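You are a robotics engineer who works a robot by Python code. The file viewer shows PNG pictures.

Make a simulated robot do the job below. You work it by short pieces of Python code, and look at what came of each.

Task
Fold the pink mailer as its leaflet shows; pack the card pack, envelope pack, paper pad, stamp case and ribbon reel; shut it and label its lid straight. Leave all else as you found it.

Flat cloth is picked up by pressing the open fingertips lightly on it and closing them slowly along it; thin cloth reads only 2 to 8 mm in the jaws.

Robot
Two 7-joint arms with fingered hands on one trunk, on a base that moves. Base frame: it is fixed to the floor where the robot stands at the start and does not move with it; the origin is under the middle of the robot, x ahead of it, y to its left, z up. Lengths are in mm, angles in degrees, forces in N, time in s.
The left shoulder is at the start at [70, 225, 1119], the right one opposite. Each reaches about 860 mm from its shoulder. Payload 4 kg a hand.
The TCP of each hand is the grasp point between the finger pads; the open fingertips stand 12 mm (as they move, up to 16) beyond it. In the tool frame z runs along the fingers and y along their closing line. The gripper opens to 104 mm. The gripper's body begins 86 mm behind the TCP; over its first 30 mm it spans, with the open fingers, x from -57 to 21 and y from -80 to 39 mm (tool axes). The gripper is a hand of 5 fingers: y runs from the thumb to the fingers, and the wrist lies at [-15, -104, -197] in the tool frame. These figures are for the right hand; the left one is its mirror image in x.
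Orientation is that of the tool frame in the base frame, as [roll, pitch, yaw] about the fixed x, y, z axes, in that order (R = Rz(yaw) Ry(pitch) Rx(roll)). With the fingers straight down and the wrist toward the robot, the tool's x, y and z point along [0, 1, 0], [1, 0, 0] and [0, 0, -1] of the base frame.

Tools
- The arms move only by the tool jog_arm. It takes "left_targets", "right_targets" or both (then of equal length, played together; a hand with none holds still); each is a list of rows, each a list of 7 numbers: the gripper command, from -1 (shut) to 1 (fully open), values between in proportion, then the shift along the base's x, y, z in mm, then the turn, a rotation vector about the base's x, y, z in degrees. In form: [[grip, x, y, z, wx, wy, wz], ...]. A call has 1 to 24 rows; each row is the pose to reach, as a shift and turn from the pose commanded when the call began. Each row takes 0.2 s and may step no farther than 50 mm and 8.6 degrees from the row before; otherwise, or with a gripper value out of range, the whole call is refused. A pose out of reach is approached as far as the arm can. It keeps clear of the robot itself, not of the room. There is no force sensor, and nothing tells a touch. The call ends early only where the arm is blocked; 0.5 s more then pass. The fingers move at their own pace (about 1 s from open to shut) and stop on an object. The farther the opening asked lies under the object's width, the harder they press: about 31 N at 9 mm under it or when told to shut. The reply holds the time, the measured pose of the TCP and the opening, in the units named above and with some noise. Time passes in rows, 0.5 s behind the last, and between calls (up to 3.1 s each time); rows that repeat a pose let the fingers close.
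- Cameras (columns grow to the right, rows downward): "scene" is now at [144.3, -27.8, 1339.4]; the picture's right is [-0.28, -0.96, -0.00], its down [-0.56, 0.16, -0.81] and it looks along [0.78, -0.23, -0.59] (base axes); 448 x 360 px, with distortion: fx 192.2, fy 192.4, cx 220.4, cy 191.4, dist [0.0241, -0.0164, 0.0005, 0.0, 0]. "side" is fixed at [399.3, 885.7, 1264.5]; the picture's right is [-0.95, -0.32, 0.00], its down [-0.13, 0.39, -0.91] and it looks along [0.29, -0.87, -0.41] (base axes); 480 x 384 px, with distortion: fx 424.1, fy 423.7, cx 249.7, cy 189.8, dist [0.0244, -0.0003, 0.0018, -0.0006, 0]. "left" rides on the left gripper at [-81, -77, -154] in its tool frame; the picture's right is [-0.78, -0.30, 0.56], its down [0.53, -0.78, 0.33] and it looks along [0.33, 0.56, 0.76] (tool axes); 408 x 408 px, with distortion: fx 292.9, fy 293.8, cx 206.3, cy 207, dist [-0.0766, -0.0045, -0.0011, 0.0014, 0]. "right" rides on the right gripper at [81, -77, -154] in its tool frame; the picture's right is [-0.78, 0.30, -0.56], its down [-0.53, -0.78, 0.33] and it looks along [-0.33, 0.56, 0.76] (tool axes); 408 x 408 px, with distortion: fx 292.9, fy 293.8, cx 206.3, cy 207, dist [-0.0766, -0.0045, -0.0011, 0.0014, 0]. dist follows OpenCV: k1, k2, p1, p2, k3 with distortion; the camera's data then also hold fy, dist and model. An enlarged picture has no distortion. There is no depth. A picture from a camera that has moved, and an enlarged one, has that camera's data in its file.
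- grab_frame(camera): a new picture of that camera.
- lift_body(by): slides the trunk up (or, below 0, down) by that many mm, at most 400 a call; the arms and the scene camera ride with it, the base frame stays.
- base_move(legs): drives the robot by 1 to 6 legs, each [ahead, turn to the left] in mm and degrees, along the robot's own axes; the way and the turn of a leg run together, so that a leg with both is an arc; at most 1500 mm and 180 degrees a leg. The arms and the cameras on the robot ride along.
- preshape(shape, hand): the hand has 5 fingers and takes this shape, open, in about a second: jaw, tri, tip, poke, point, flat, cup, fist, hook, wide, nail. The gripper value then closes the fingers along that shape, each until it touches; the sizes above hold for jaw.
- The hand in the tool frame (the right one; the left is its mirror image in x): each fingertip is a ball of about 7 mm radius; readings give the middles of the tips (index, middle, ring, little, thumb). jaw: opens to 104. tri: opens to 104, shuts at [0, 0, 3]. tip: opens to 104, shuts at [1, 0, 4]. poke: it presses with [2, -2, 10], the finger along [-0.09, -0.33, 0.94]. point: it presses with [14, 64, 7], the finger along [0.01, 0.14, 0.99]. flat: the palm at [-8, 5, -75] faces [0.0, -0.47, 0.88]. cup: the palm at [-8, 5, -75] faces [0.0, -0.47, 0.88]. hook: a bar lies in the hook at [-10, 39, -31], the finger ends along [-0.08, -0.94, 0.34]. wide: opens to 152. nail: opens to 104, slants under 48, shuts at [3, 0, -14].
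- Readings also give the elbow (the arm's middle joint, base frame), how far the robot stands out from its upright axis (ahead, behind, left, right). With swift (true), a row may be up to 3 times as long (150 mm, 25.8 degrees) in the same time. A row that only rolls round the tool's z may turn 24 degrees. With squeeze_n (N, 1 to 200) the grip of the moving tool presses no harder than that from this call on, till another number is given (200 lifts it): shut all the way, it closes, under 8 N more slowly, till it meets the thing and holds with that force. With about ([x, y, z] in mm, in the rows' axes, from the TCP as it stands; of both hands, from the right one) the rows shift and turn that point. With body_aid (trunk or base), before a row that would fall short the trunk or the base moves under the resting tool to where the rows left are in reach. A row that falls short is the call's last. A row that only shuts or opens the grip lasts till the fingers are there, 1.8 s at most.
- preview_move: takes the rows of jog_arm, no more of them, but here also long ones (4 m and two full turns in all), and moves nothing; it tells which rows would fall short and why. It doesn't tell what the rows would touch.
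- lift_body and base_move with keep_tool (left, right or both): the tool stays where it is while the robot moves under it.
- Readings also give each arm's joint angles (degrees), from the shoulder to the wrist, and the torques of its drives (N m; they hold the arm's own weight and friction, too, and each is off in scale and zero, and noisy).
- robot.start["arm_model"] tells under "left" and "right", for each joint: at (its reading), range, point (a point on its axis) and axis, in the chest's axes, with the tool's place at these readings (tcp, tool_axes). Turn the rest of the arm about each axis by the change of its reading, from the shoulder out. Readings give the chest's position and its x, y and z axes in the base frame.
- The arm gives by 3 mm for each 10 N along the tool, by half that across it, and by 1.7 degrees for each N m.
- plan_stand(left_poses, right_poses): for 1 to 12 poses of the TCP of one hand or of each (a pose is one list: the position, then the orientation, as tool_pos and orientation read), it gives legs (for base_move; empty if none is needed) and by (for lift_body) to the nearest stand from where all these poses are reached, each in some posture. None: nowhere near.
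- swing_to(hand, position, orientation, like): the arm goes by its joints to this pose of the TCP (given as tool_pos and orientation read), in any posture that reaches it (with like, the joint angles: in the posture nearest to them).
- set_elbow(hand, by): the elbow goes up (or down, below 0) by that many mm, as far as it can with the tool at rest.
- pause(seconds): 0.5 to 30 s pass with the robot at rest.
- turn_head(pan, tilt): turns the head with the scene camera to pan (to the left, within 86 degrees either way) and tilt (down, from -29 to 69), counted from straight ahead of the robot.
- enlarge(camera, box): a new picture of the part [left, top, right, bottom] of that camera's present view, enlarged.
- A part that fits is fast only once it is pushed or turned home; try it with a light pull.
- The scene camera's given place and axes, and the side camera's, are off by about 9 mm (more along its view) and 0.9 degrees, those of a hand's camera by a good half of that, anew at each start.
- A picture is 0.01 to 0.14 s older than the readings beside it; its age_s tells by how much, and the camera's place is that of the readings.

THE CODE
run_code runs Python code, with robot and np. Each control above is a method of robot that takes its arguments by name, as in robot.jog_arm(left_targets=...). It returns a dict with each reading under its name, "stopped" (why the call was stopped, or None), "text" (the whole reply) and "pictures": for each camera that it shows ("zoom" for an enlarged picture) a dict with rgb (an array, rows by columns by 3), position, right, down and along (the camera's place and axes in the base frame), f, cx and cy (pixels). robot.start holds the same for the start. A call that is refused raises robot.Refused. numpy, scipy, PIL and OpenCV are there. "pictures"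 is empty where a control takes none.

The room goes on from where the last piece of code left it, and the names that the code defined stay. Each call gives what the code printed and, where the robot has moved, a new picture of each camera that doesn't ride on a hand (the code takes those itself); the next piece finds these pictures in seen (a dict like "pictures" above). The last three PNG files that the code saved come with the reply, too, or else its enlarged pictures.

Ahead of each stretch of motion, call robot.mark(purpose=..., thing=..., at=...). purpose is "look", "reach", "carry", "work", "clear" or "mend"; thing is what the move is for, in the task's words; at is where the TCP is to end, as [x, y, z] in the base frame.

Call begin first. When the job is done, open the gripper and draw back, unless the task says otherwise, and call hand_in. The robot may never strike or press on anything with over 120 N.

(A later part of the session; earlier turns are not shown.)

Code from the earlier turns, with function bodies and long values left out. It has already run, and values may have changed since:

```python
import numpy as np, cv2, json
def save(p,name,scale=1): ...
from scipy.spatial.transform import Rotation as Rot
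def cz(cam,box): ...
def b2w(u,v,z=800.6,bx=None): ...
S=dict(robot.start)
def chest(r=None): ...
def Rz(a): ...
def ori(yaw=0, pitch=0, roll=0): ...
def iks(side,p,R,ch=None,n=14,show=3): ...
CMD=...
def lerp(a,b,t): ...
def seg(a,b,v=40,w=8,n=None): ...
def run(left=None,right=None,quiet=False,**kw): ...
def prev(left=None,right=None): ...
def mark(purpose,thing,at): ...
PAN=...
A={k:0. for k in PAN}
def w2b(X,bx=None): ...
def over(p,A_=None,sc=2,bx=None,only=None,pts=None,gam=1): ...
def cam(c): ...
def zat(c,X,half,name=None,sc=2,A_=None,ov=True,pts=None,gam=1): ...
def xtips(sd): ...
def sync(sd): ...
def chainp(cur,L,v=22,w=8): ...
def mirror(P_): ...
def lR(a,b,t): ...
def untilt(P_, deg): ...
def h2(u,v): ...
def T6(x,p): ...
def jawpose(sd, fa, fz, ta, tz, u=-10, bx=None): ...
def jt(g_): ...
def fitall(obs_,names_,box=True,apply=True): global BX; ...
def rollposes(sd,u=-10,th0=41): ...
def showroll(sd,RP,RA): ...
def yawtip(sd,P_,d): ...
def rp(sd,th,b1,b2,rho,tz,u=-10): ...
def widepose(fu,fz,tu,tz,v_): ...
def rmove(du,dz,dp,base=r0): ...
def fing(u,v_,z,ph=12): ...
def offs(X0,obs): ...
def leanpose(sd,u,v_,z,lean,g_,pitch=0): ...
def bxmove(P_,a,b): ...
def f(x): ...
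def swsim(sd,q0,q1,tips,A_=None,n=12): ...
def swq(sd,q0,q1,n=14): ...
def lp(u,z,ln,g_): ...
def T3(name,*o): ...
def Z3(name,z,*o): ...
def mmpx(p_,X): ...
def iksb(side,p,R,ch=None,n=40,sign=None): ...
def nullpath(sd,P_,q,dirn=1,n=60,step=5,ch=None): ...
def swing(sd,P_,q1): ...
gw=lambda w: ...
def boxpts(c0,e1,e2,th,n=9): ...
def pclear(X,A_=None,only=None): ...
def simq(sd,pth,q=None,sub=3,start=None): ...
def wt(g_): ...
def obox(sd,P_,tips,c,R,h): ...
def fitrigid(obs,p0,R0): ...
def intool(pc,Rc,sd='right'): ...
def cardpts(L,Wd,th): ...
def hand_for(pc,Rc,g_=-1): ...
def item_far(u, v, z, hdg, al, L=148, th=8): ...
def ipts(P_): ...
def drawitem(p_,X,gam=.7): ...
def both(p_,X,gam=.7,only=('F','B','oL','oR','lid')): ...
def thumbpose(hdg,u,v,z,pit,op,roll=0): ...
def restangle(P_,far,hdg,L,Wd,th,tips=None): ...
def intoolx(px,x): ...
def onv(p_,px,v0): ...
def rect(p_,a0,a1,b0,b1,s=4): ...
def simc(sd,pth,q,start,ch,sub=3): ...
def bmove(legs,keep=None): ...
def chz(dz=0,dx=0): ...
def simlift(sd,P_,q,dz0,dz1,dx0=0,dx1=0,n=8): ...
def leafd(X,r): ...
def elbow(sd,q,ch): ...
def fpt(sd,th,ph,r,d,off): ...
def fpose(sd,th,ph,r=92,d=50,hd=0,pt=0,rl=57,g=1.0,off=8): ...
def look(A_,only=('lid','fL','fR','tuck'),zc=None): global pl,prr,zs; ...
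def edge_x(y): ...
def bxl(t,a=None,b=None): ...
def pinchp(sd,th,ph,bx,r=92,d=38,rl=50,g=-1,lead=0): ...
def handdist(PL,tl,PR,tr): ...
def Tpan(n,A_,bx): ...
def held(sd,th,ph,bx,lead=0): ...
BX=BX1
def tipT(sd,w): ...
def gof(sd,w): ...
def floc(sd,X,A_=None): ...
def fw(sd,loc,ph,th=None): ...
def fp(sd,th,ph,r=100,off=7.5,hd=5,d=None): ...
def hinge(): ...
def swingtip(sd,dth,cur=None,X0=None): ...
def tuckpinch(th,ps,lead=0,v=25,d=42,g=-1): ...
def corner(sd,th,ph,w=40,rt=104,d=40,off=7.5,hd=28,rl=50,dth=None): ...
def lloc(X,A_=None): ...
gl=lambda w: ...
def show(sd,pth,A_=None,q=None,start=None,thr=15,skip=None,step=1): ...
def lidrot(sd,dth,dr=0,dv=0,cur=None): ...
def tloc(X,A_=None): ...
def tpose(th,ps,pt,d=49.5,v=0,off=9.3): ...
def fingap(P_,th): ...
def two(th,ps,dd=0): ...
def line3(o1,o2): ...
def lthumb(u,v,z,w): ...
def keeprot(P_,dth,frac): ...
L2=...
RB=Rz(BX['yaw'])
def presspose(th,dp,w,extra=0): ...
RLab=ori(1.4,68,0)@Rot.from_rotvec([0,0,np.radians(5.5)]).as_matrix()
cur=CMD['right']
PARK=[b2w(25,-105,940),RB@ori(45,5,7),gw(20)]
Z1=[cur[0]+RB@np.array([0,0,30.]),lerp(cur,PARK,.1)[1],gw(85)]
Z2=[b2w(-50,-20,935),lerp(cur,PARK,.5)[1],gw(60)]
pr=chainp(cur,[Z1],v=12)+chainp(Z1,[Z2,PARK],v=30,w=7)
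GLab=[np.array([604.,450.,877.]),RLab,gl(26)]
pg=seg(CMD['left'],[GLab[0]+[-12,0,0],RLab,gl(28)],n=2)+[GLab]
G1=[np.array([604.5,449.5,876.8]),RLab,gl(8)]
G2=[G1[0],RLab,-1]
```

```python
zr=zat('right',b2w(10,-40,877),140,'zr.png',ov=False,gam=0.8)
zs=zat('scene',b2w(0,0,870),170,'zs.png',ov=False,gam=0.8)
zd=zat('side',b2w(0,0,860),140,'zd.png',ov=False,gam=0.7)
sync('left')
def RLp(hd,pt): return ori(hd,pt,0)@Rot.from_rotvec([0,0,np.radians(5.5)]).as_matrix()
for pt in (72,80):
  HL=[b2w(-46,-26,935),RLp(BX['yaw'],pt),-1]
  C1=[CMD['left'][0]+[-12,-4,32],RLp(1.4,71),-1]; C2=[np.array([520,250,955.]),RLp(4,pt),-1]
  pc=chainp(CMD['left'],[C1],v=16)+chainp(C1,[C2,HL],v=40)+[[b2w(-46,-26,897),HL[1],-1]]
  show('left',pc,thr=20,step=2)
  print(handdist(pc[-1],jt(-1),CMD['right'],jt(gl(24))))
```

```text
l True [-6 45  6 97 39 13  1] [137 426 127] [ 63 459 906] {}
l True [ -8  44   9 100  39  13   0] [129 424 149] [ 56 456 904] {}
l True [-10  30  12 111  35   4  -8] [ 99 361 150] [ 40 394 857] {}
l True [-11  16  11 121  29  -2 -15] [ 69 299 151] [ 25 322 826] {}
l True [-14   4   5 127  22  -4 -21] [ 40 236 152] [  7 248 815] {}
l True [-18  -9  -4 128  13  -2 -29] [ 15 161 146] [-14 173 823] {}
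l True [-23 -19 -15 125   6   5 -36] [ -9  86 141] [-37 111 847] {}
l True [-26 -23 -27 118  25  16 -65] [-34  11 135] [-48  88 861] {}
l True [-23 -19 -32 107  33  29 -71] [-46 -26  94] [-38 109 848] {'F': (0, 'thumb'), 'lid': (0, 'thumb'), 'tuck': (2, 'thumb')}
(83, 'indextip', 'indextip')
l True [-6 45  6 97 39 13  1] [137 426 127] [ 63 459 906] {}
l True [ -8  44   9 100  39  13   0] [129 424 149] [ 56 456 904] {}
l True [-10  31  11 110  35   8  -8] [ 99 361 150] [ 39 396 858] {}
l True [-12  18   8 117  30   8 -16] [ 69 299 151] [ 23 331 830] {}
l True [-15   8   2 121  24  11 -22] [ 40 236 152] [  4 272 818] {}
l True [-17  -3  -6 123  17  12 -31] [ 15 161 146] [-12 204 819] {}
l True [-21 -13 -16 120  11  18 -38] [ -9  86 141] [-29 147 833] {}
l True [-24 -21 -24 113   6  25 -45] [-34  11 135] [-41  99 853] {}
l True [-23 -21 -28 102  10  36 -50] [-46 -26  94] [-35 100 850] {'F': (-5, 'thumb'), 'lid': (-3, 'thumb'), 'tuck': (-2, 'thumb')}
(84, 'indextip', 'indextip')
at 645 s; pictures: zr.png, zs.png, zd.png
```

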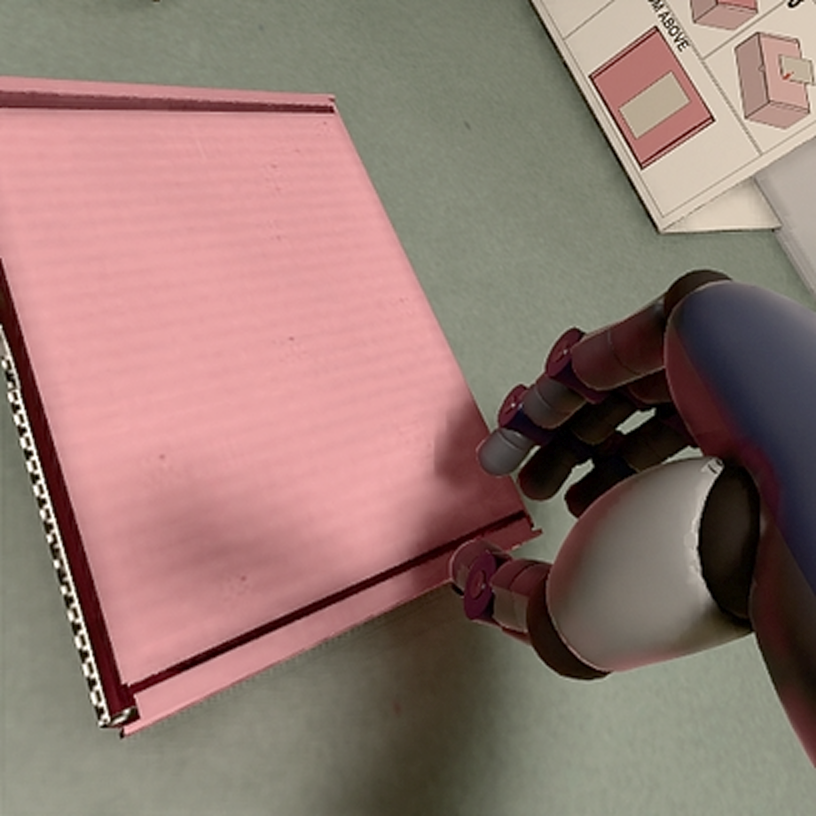

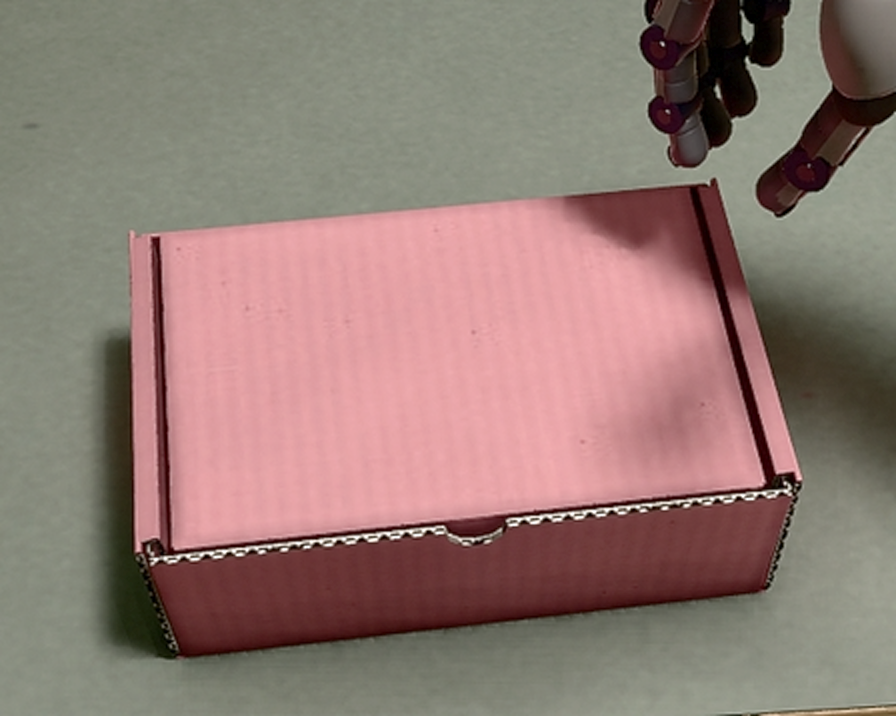

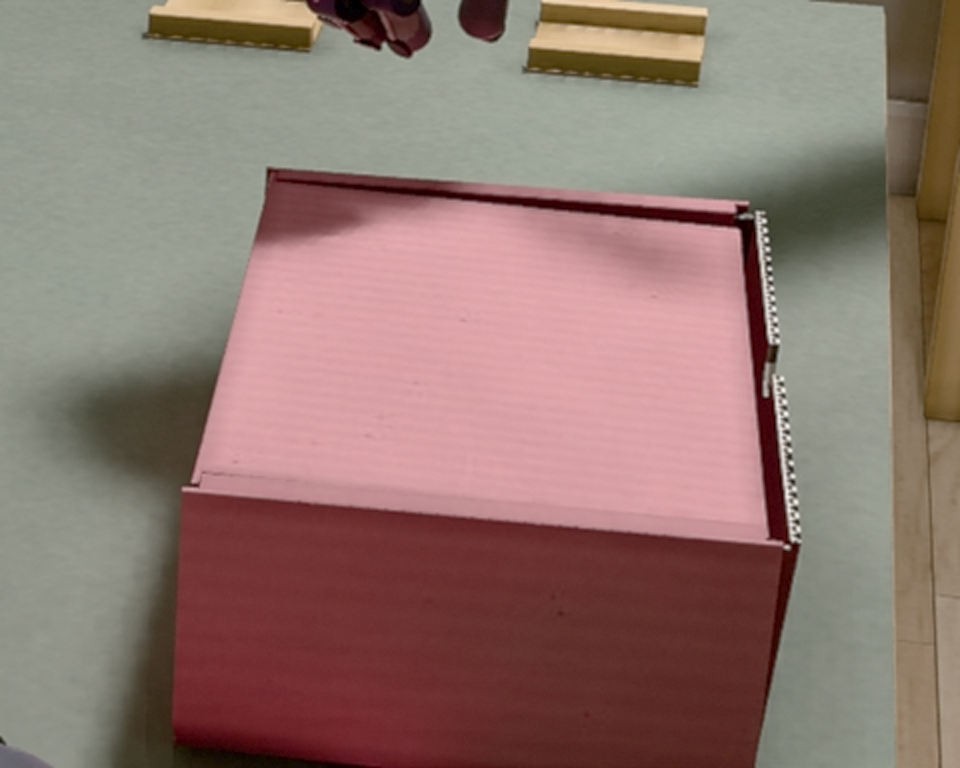

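```python
import inspect
print({k:np.round(v[2],1).tolist() for k,v in PAN.items() if k in('base','F','B','lid','oL','oR','sL','sR','tuck')})
print(L2)
pl=cam('left'); save(pl,'a.png',2); save(cam('scene'),'b.png',2); save(cam('side'),'c.png',2)
```

```text
{'base': [[-74.5, -116.0], [74.5, -116.0], [74.5, 116.0], [-74.5, 116.0]], 'F': [[-74.5, -113.0], [-149.5, -113.0], [-149.5, -11.0], [-142.0, -8.0], [-138.5, 0.0], [-142.0, 8.0], [-149.5, 11.0], [-149.5, 113.0], [-74.5, 113.0]], 'B': [[74.5, -113.0], [150.0, -113.0], [150.0, 113.0], [74.5, 113.0]], 'lid': [[150.0, -105.5], [295.5, -105.5], [295.5, 105.5], [150.0, 105.5]], 'tuck': [[295.5, -100.0], [345.0, -100.0], [359.0, -94.0], [365.0, -80.0], [365.0, 80.0], [359.0, 94.0], [345.0, 100.0], [295.5, 100.0]], 'oL': [[-76.0, 116.0], [76.0, 116.0], [76.0, 191.5], [-76.0, 191.5]], 'sL': [[-71.5, 191.5], [71.5, 191.5], [71.5, 198.0], [-71.5, 198.0]], 'oR': [[-76.0, -116.0], [76.0, -116.0], [76.0, -191.5], [-76.0, -191.5]], 'sR': [[-71.5, -191.5], [71.5, -191.5], [71.5, -198.0], [-71.5, -198.0]]}
[array([707.97, 420.97, 876.13]), array([706.32, 497.41, 875.92]), array([593.44, 418.1 , 874.95]), array([591.69, 494.68, 875.06])]
at 645 s; pictures: a.png, b.png, c.png
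```

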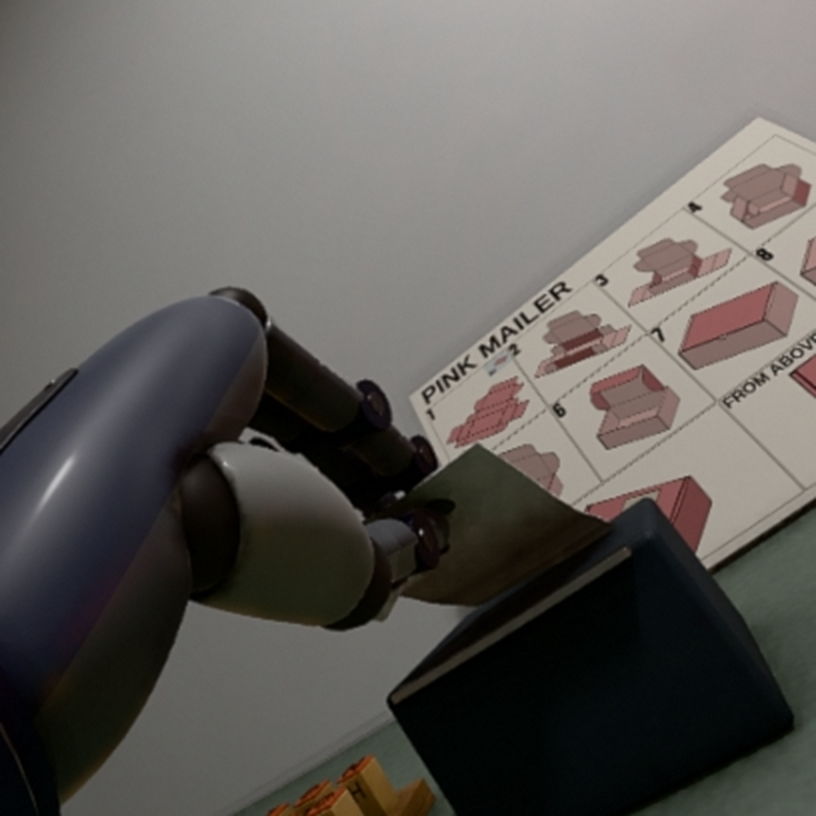

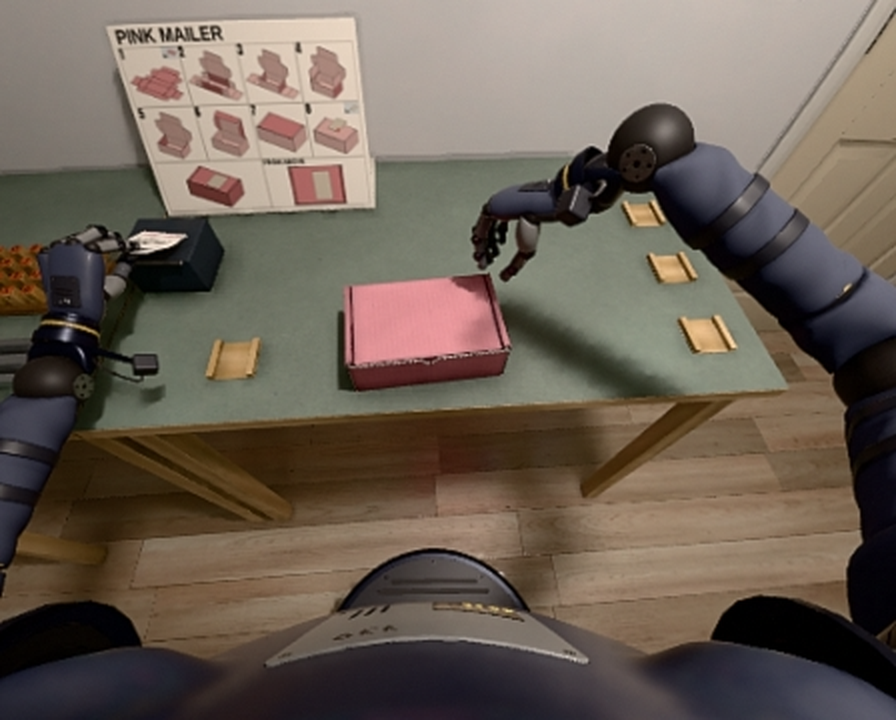

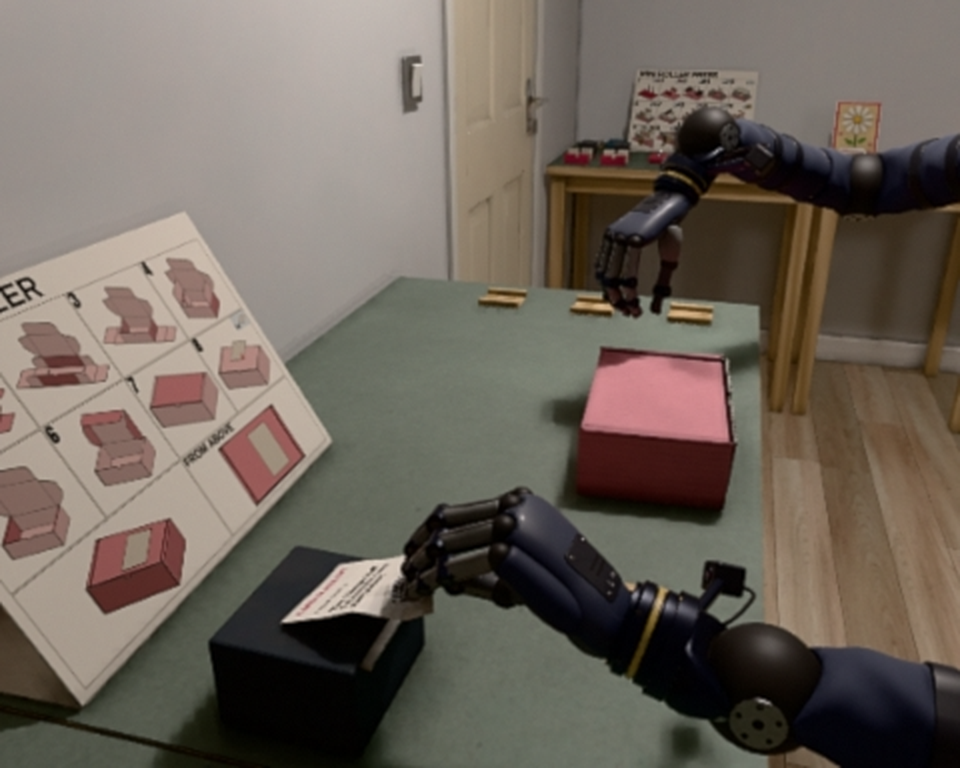

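```python
zs=zat('scene',b2w(0,0,860),150,None); zr=cam('right'); zd=zat('side',b2w(0,0,850),170,None)
only=('F','B','lid','oL','oR','sL','sR')
save(np.hstack([over(zs,only=[],gam=.8),over(zs,only=only,gam=.8)]),'a.png')
save(np.hstack([over(zr,only=[],gam=.8),over(zr,only=only,gam=.8)]),'b.png')
save(np.hstack([over(zd,only=[],gam=.8),over(zd,only=only,gam=.8)]),'c.png')
```

```text
at 645 s; pictures: a.png, b.png, c.png
```

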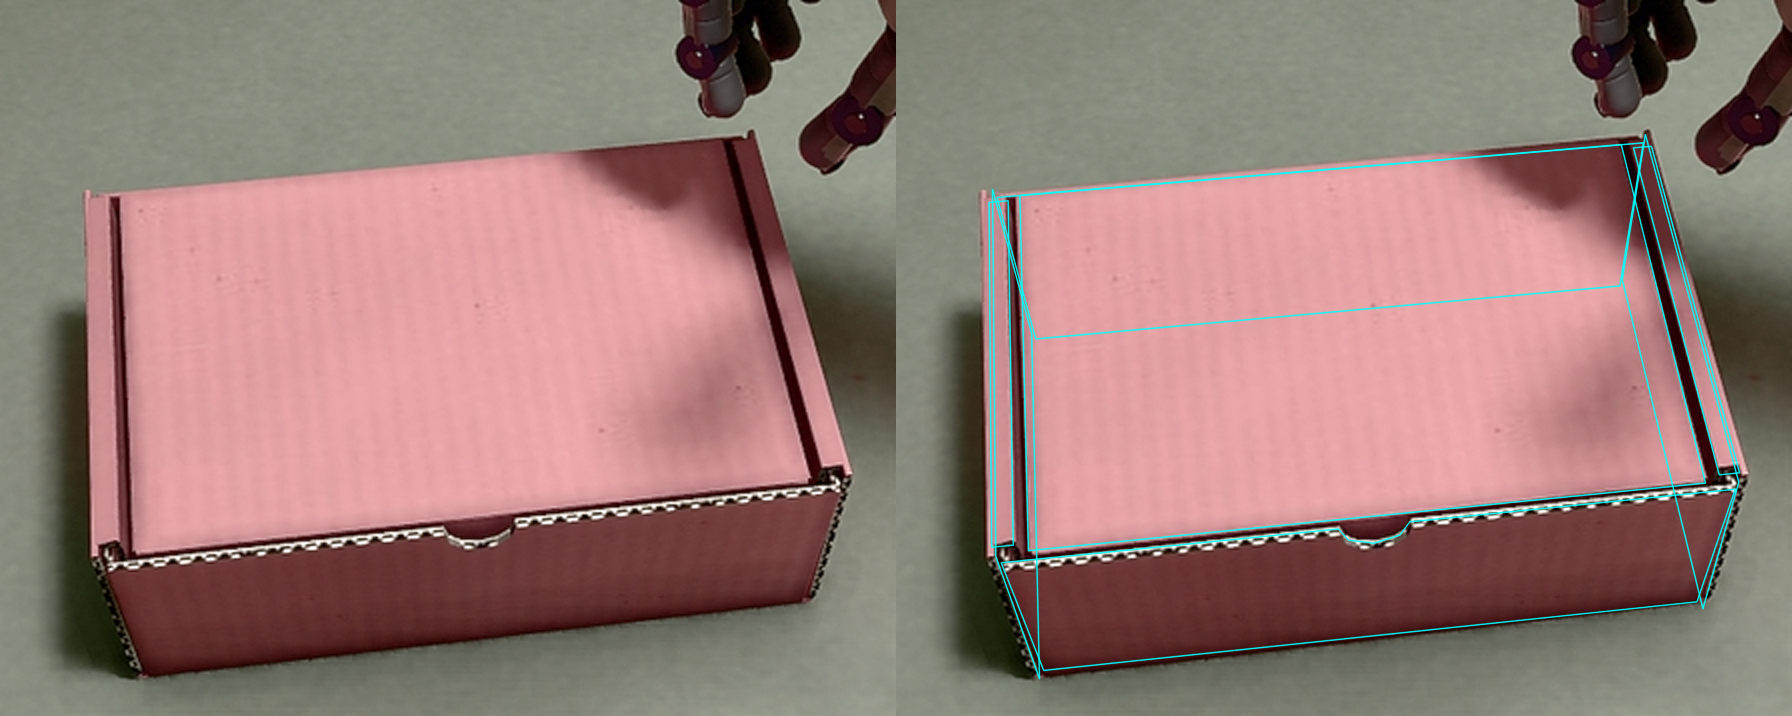

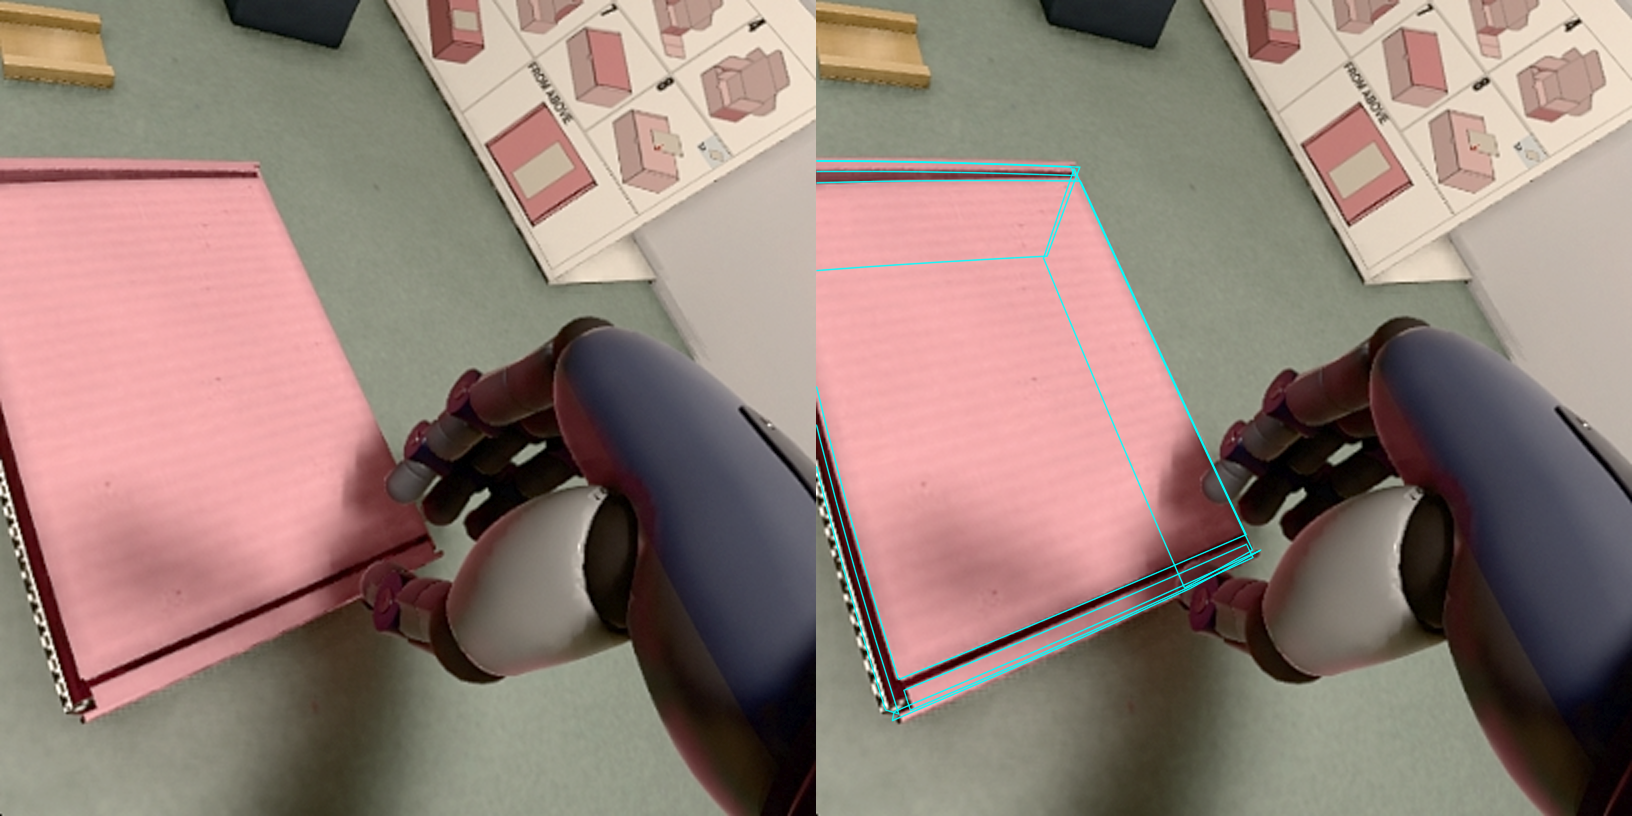

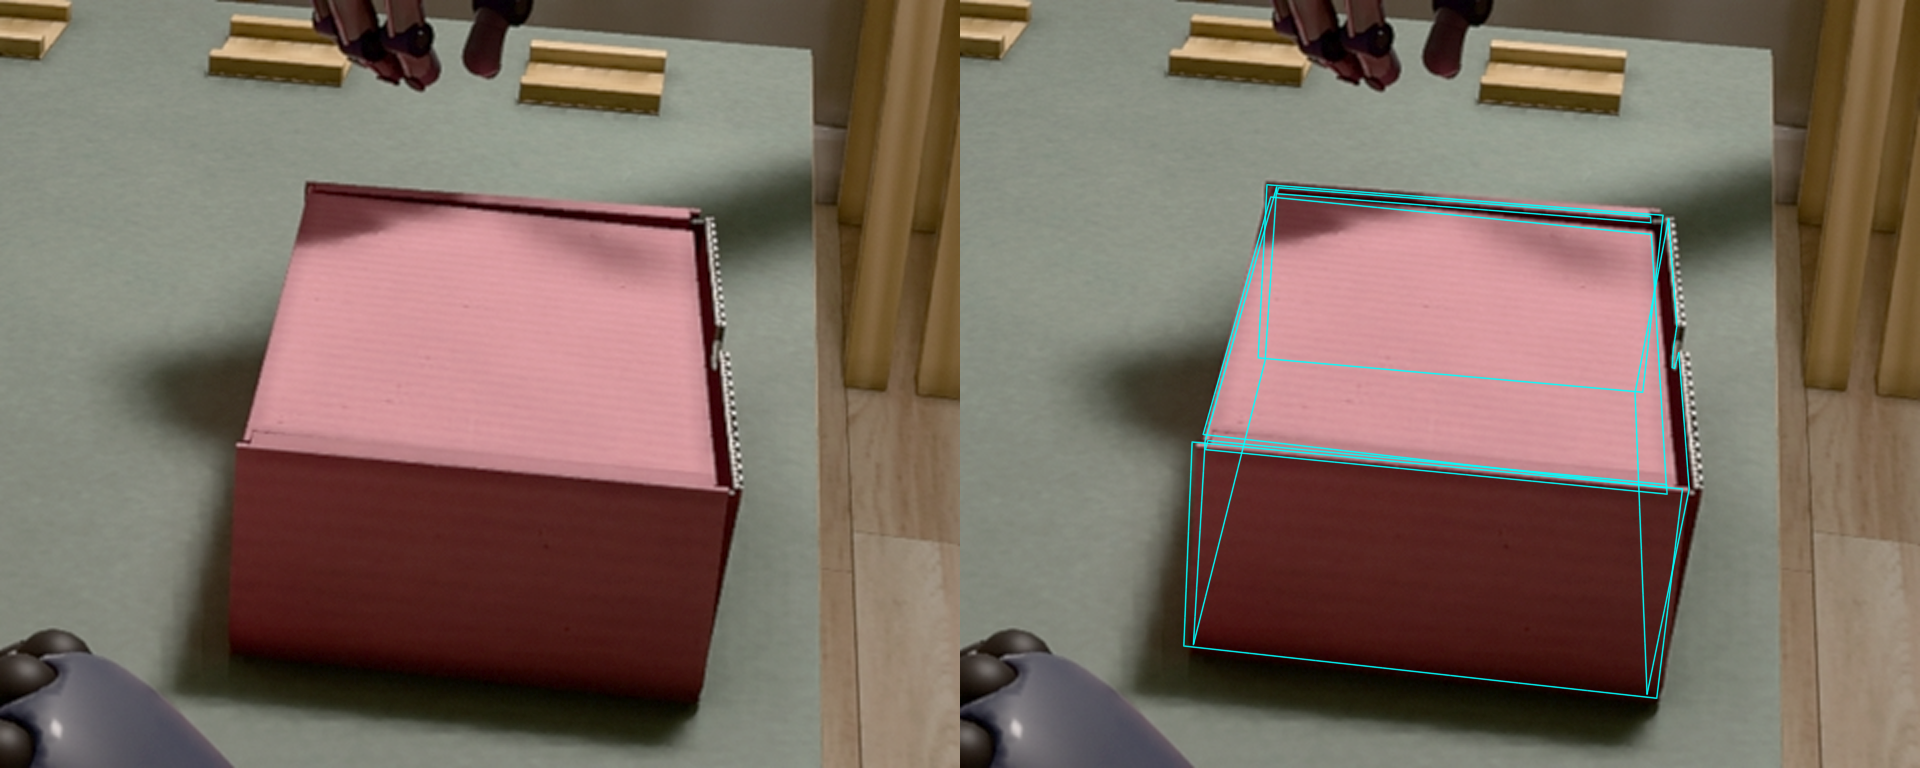

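```python
z1=cz('right',[300,40,378,118]); z2=cz('right',[232,40,312,120]); 
save(np.hstack([over(z1,only=[]),over(z2,only=[])]),'a.png')
zl_=zat('scene',np.array([640,455,900.]),90,None); zd_=zat('side',np.array([640,455,900.]),90,None)
save(np.hstack([over(zl_,only=[]),over(zd_,only=[])[:720]]) if over(zl_,only=[]).shape[0]==720 else over(zl_,only=[]),'b.png'); save(over(zd_,only=[]),'c.png')
```

```text
at 645 s; pictures: a.png, b.png, c.png
```

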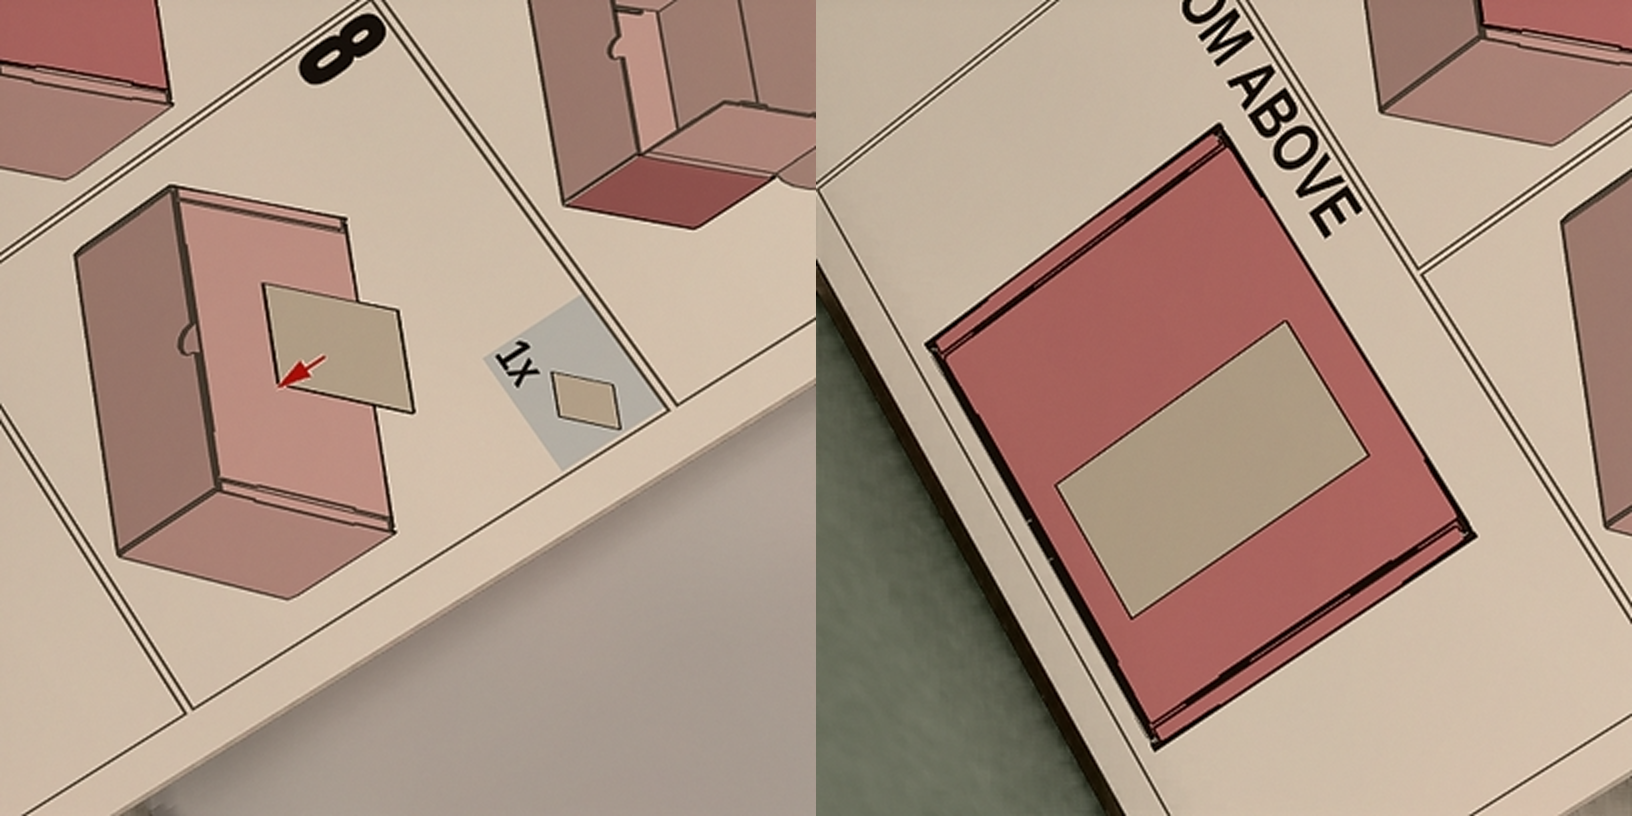

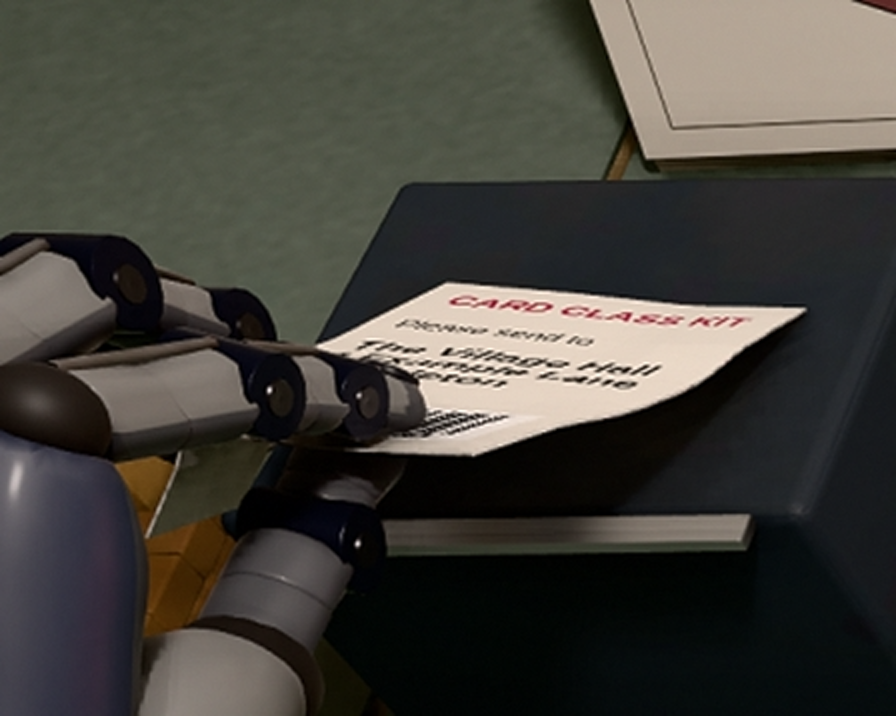

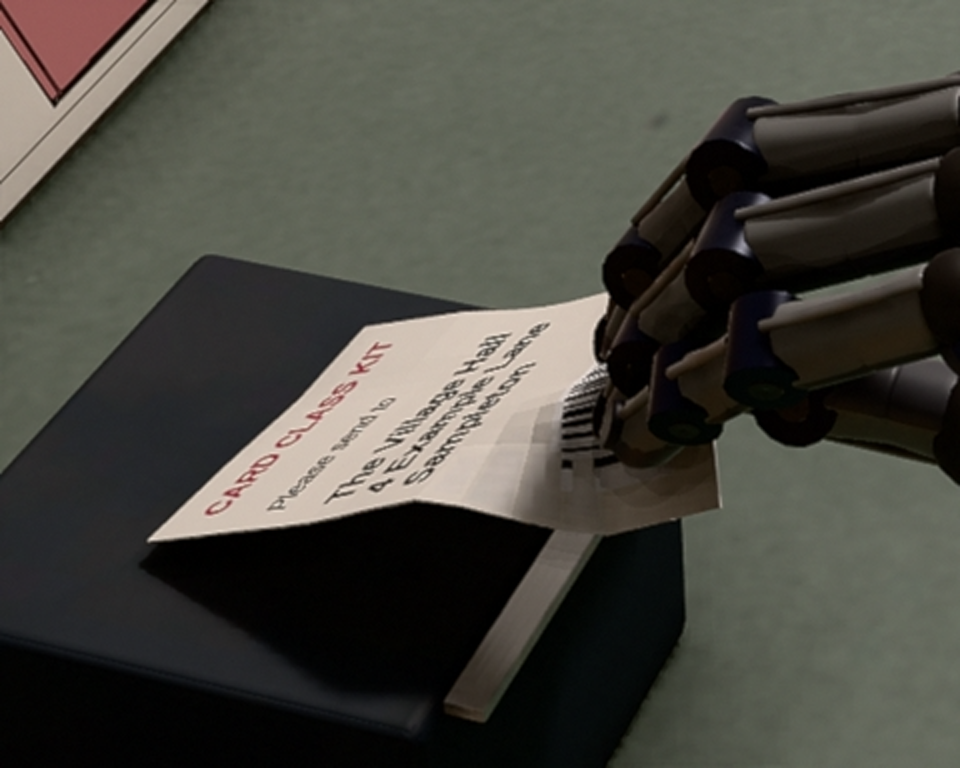

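```python
A['lid']=91.5
RB=Rz(BX['yaw']); by=float(BX['yaw'])
sync('left')
C1=[CMD['left'][0]+[-12,-6,32],RLp(1.4,69),-1.]
C2=[np.array([520,250,958.]),RLp(4,71),-1.]
HL=[b2w(-46,-26,945),RLp(by,72),-1.]
pth=chainp(CMD['left'],[C1],16)+chainp(C1,[C2,HL],32)
show('left',pth,step=2)
prev(left=pth)
print(robot.start['arm_model']['left'])
```

```text
l True [-6 45  6 97 39 12  1] [137 425 127] [ 63 459 906] {}
l True [ -8  44  10 101  40   9   0] [129 422 149] [ 56 456 904] {}
l True [ -9  32  13 111  35   1  -7] [103 369 150] [ 43 401 861] {}
l True [-10  20  12 119  30  -4 -12] [ 78 316 152] [ 31 340 831] {}
l True [-12   9   9 126  23  -7 -17] [ 52 263 154] [ 18 277 817] {}
l True [-15  -2   2 129  16  -6 -23] [ 30 207 154] [  2 214 815] {}
l True [-18 -12  -6 129  10  -3 -29] [ 11 149 151] [-16 157 826] {}
l True [-23 -20 -14 127   4   3 -34] [ -8  91 148] [-34 109 847] {}
l True [-25 -23 -24 122  26  11 -64] [-27  32 145] [-46  89 860] {}
l True [-25 -23 -34 114  36  22 -80] [-46 -26 142] [-44  86 860] {}
every row is in reach
{'at': [67.24, -1.85, -32.83, 87.67, 15.79, -113.78, 36.37], 'range': [[-66.0, 170.0], [-23.0, 147.0], [-147.0, 147.0], [2.0, 144.0], [-164.0, 164.0], [-115.0, 115.0], [-172.0, 172.0]], 'point': [[69.8, 155.2, 0.1], [69.8, 225.2, 0.0], [161.1, 222.0, -38.2], [380.2, 203.7, -111.9], [432.7, 149.6, -44.3], [505.6, 35.3, 117.1], [538.7, 35.3, 73.2]], 'axis': [[0.0, -1.0, 0.0002], [0.3867, 0.0001, 0.9222], [-0.9217, 0.0323, 0.3865], [-0.2347, -0.8399, -0.4893], [-0.346, 0.5426, -0.7654], [-0.4729, -0.8054, -0.3572], [-0.6021, -0.0006, 0.7985]], 'slides': [False, False, False, False, False, False, False], 'tcp': [610.1, 20.4, -80.1], 'tool_axes': [[-0.0007, 1.0, 0.0002], [1.0, 0.0007, 0.0003], [0.0003, 0.0002, -1.0]]}
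at 645 s; pictures: scene, side
```

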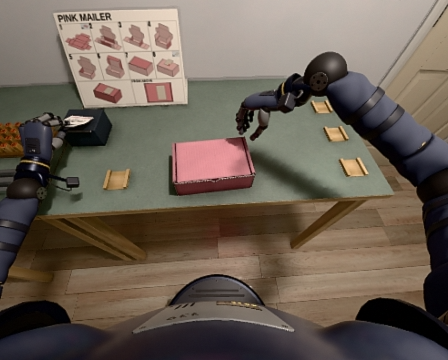

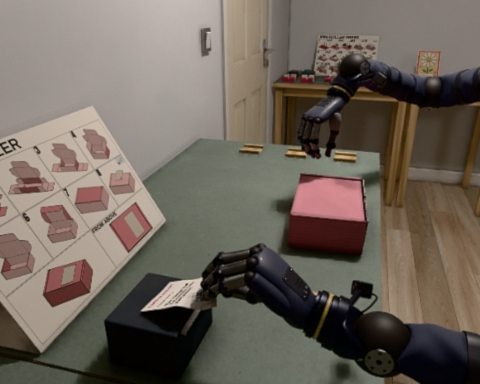

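```python
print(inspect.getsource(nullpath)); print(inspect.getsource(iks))
for P_ in (C2,HL,[b2w(-46,-26,900),RLp(by,72),-1.]):
    sols=iks('left',P_[0],P_[1]) if 'p' in inspect.signature(iks).parameters else iks('left',P_)
    print(w2b(P_[0]).round())
    for q in sorted(sols,key=lambda q:q[1]): print(np.round(q).astype(int),elbow('left',q,chest()).round())
```

```text
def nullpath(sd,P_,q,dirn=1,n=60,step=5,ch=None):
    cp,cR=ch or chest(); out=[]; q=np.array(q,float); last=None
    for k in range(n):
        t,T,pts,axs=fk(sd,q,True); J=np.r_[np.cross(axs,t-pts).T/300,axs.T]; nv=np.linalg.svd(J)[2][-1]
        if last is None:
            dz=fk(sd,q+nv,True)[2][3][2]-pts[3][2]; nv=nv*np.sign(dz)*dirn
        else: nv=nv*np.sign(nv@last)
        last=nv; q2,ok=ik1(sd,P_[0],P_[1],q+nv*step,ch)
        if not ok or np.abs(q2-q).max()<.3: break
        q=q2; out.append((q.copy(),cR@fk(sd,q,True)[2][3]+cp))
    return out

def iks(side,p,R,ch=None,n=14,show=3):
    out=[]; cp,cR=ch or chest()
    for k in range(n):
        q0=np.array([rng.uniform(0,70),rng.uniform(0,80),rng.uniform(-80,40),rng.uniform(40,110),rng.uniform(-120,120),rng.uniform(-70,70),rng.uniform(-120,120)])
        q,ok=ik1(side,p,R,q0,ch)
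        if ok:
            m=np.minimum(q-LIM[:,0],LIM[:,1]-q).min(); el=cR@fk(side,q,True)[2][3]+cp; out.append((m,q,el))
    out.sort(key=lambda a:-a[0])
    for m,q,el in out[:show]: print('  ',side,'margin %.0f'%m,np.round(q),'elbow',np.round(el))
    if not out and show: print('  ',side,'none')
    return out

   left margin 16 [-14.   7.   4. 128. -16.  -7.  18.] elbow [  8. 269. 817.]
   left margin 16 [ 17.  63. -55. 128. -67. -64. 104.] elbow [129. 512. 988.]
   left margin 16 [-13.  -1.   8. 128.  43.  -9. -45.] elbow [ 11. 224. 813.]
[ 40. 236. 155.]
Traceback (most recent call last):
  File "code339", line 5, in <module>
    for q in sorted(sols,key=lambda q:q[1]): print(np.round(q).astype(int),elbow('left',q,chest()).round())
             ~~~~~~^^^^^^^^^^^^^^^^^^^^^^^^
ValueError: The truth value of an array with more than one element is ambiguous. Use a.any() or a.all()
at 645 s; pictures: none, as the robot has not moved
```

```python
for P_ in (C2,HL,[b2w(-46,-26,900),RLp(by,72),-1.]):
    o=iks('left',P_[0],P_[1],n=30,show=0); print(w2b(P_[0]).round())
    for m,q,el in sorted(o,key=lambda a:a[2][1])[::3]: print('  ',round(m),np.round(q).astype(int),el.round())
print({k:v for k,v in S.items() if 'stands' in k or 'out' in k or 'elbow' in k or 'chest' in k})
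```

```text
[ 40. 236. 155.]
   9 [ -10  -14   16  128 -112   22  103] [ 29. 148. 820.]
   13 [-12 -10  13 128  64 -17 -70] [ 21. 174. 816.]
   16 [-13  -3   9 128  50 -11 -53] [ 13. 213. 813.]
   16 [-13   1   7 128  34  -8 -35] [ 10. 234. 814.]
   16 [-14   3   6 128  19  -7 -18] [  9. 246. 815.]
   16 [-14   6   4 128  -3  -6   5] [  8. 261. 816.]
   16 [-14  11   1 128 -41  -9  46] [  8. 291. 821.]
   16 [-14  17  -2 128 -59 -14  66] [ 10. 322. 829.]
   16 [-13  29  -9 128 -69 -25  83] [ 23. 383. 853.]
   16 [  4  58 -39 128 -69 -56 100] [ 99. 496. 953.]
[-46. -26. 142.]
   0 [-25 -23 -34 114  36  22 -80] [-44.  86. 860.]
   2 [-24 -21 -35 114  42  23 -85] [-39.  94. 855.]
   12 [ -15  -11  -42  115 -115  -35   78] [ -2. 150. 825.]
   16 [ -12   -7  -44  115 -109  -39   75] [ 15. 169. 818.]
   23 [  -4    0  -51  114 -100  -50   71] [ 56. 206. 809.]
   29 [   8    7  -62  115   90   65 -111] [123. 249. 814.]
   30 [ 21  13 -74 114 -82 -79  70] [189. 276. 836.]
   26 [  30   14  -83  115  103   89 -108] [233. 286. 860.]
[-46. -26.  97.]
   0 [-26 -23 -29 108  21  26 -62] [-47.  87. 861.]
   0 [-25 -23 -30 108  22  26 -63] [-47.  89. 860.]
   0 [-25 -23 -30 108  23  26 -63] [-46.  90. 860.]
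   1 [-25 -22 -30 108  24  26 -65] [-45.  93. 858.]
   2 [-25 -21 -30 108  26  27 -66] [-44.  95. 856.]
   19 [ -11   -4  -45  108 -115  -44   86] [ 19. 188. 814.]
   24 [ -6   1 -50 108  72  51 -98] [ 46. 213. 810.]
   31 [  6   8 -62 108 -96 -65  79] [110. 255. 813.]
   36 [ 16  13 -73 108 -88 -77  78] [166. 278. 828.]
{'left_elbow': [63.9, 459.7, 907.8], 'right_elbow': [300.0, -432.1, 1033.6], 'stands out': [619.0, 270.0, 536.0, 508.0], 'chest position': [-4.0, -0.2, 1139.3], 'chest axes': [[1.0, -0.0074, -0.0003], [0.0074, 1.0, -0.0001], [0.0003, 0.0001, 1.0]], "left joints allow a turn about the tool's z of": [240.0, -50.0], "right joints allow a turn about the tool's z of": [170.0, -160.0], 'right hand out of reach, approached as far as the arm can': 'row 1'}
at 645 s; pictures: none, as the robot has not moved
```

```python
C2=[np.array([525,250,968.]),RLp(4,71),-1.]
HL=[b2w(-46,-26,958),RLp(by,72),-1.]
pth=chainp(CMD['left'],[C1],16)+chainp(C1,[C2,HL],30)
mark('carry','label',HL[0])
ok=run(left=pth,squeeze_n=15)
print(S['left_joint angles'],S['left_elbow'])
zs=zat('scene',b2w(0,-10,900),150,None); zr=cam('right'); zd=zat('side',b2w(0,-10,900),150,None); pl=cam('left')
save(over(zs,only=[],gam=.9),'a.png'); save(np.hstack([over(pl,only=[]),over(zr,only=[])]),'b.png'); save(over(zd,only=[]),'c.png')
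```

```text
left t 650.4 pos [466.07 -20.15 959.11] err(box) [1.36 0.06 1.11] rot err [-0.11 -0.07  0.28] gap 0.1 q [   8.    6.  -61.  116.   91.   64. -114.]
[7.9, 6.2, -61.4, 116.3, 90.7, 64.2, -113.8] [122.9, 242.6, 812.6]
at 650 s; pictures: scene, side, a.png, b.png, c.png
```

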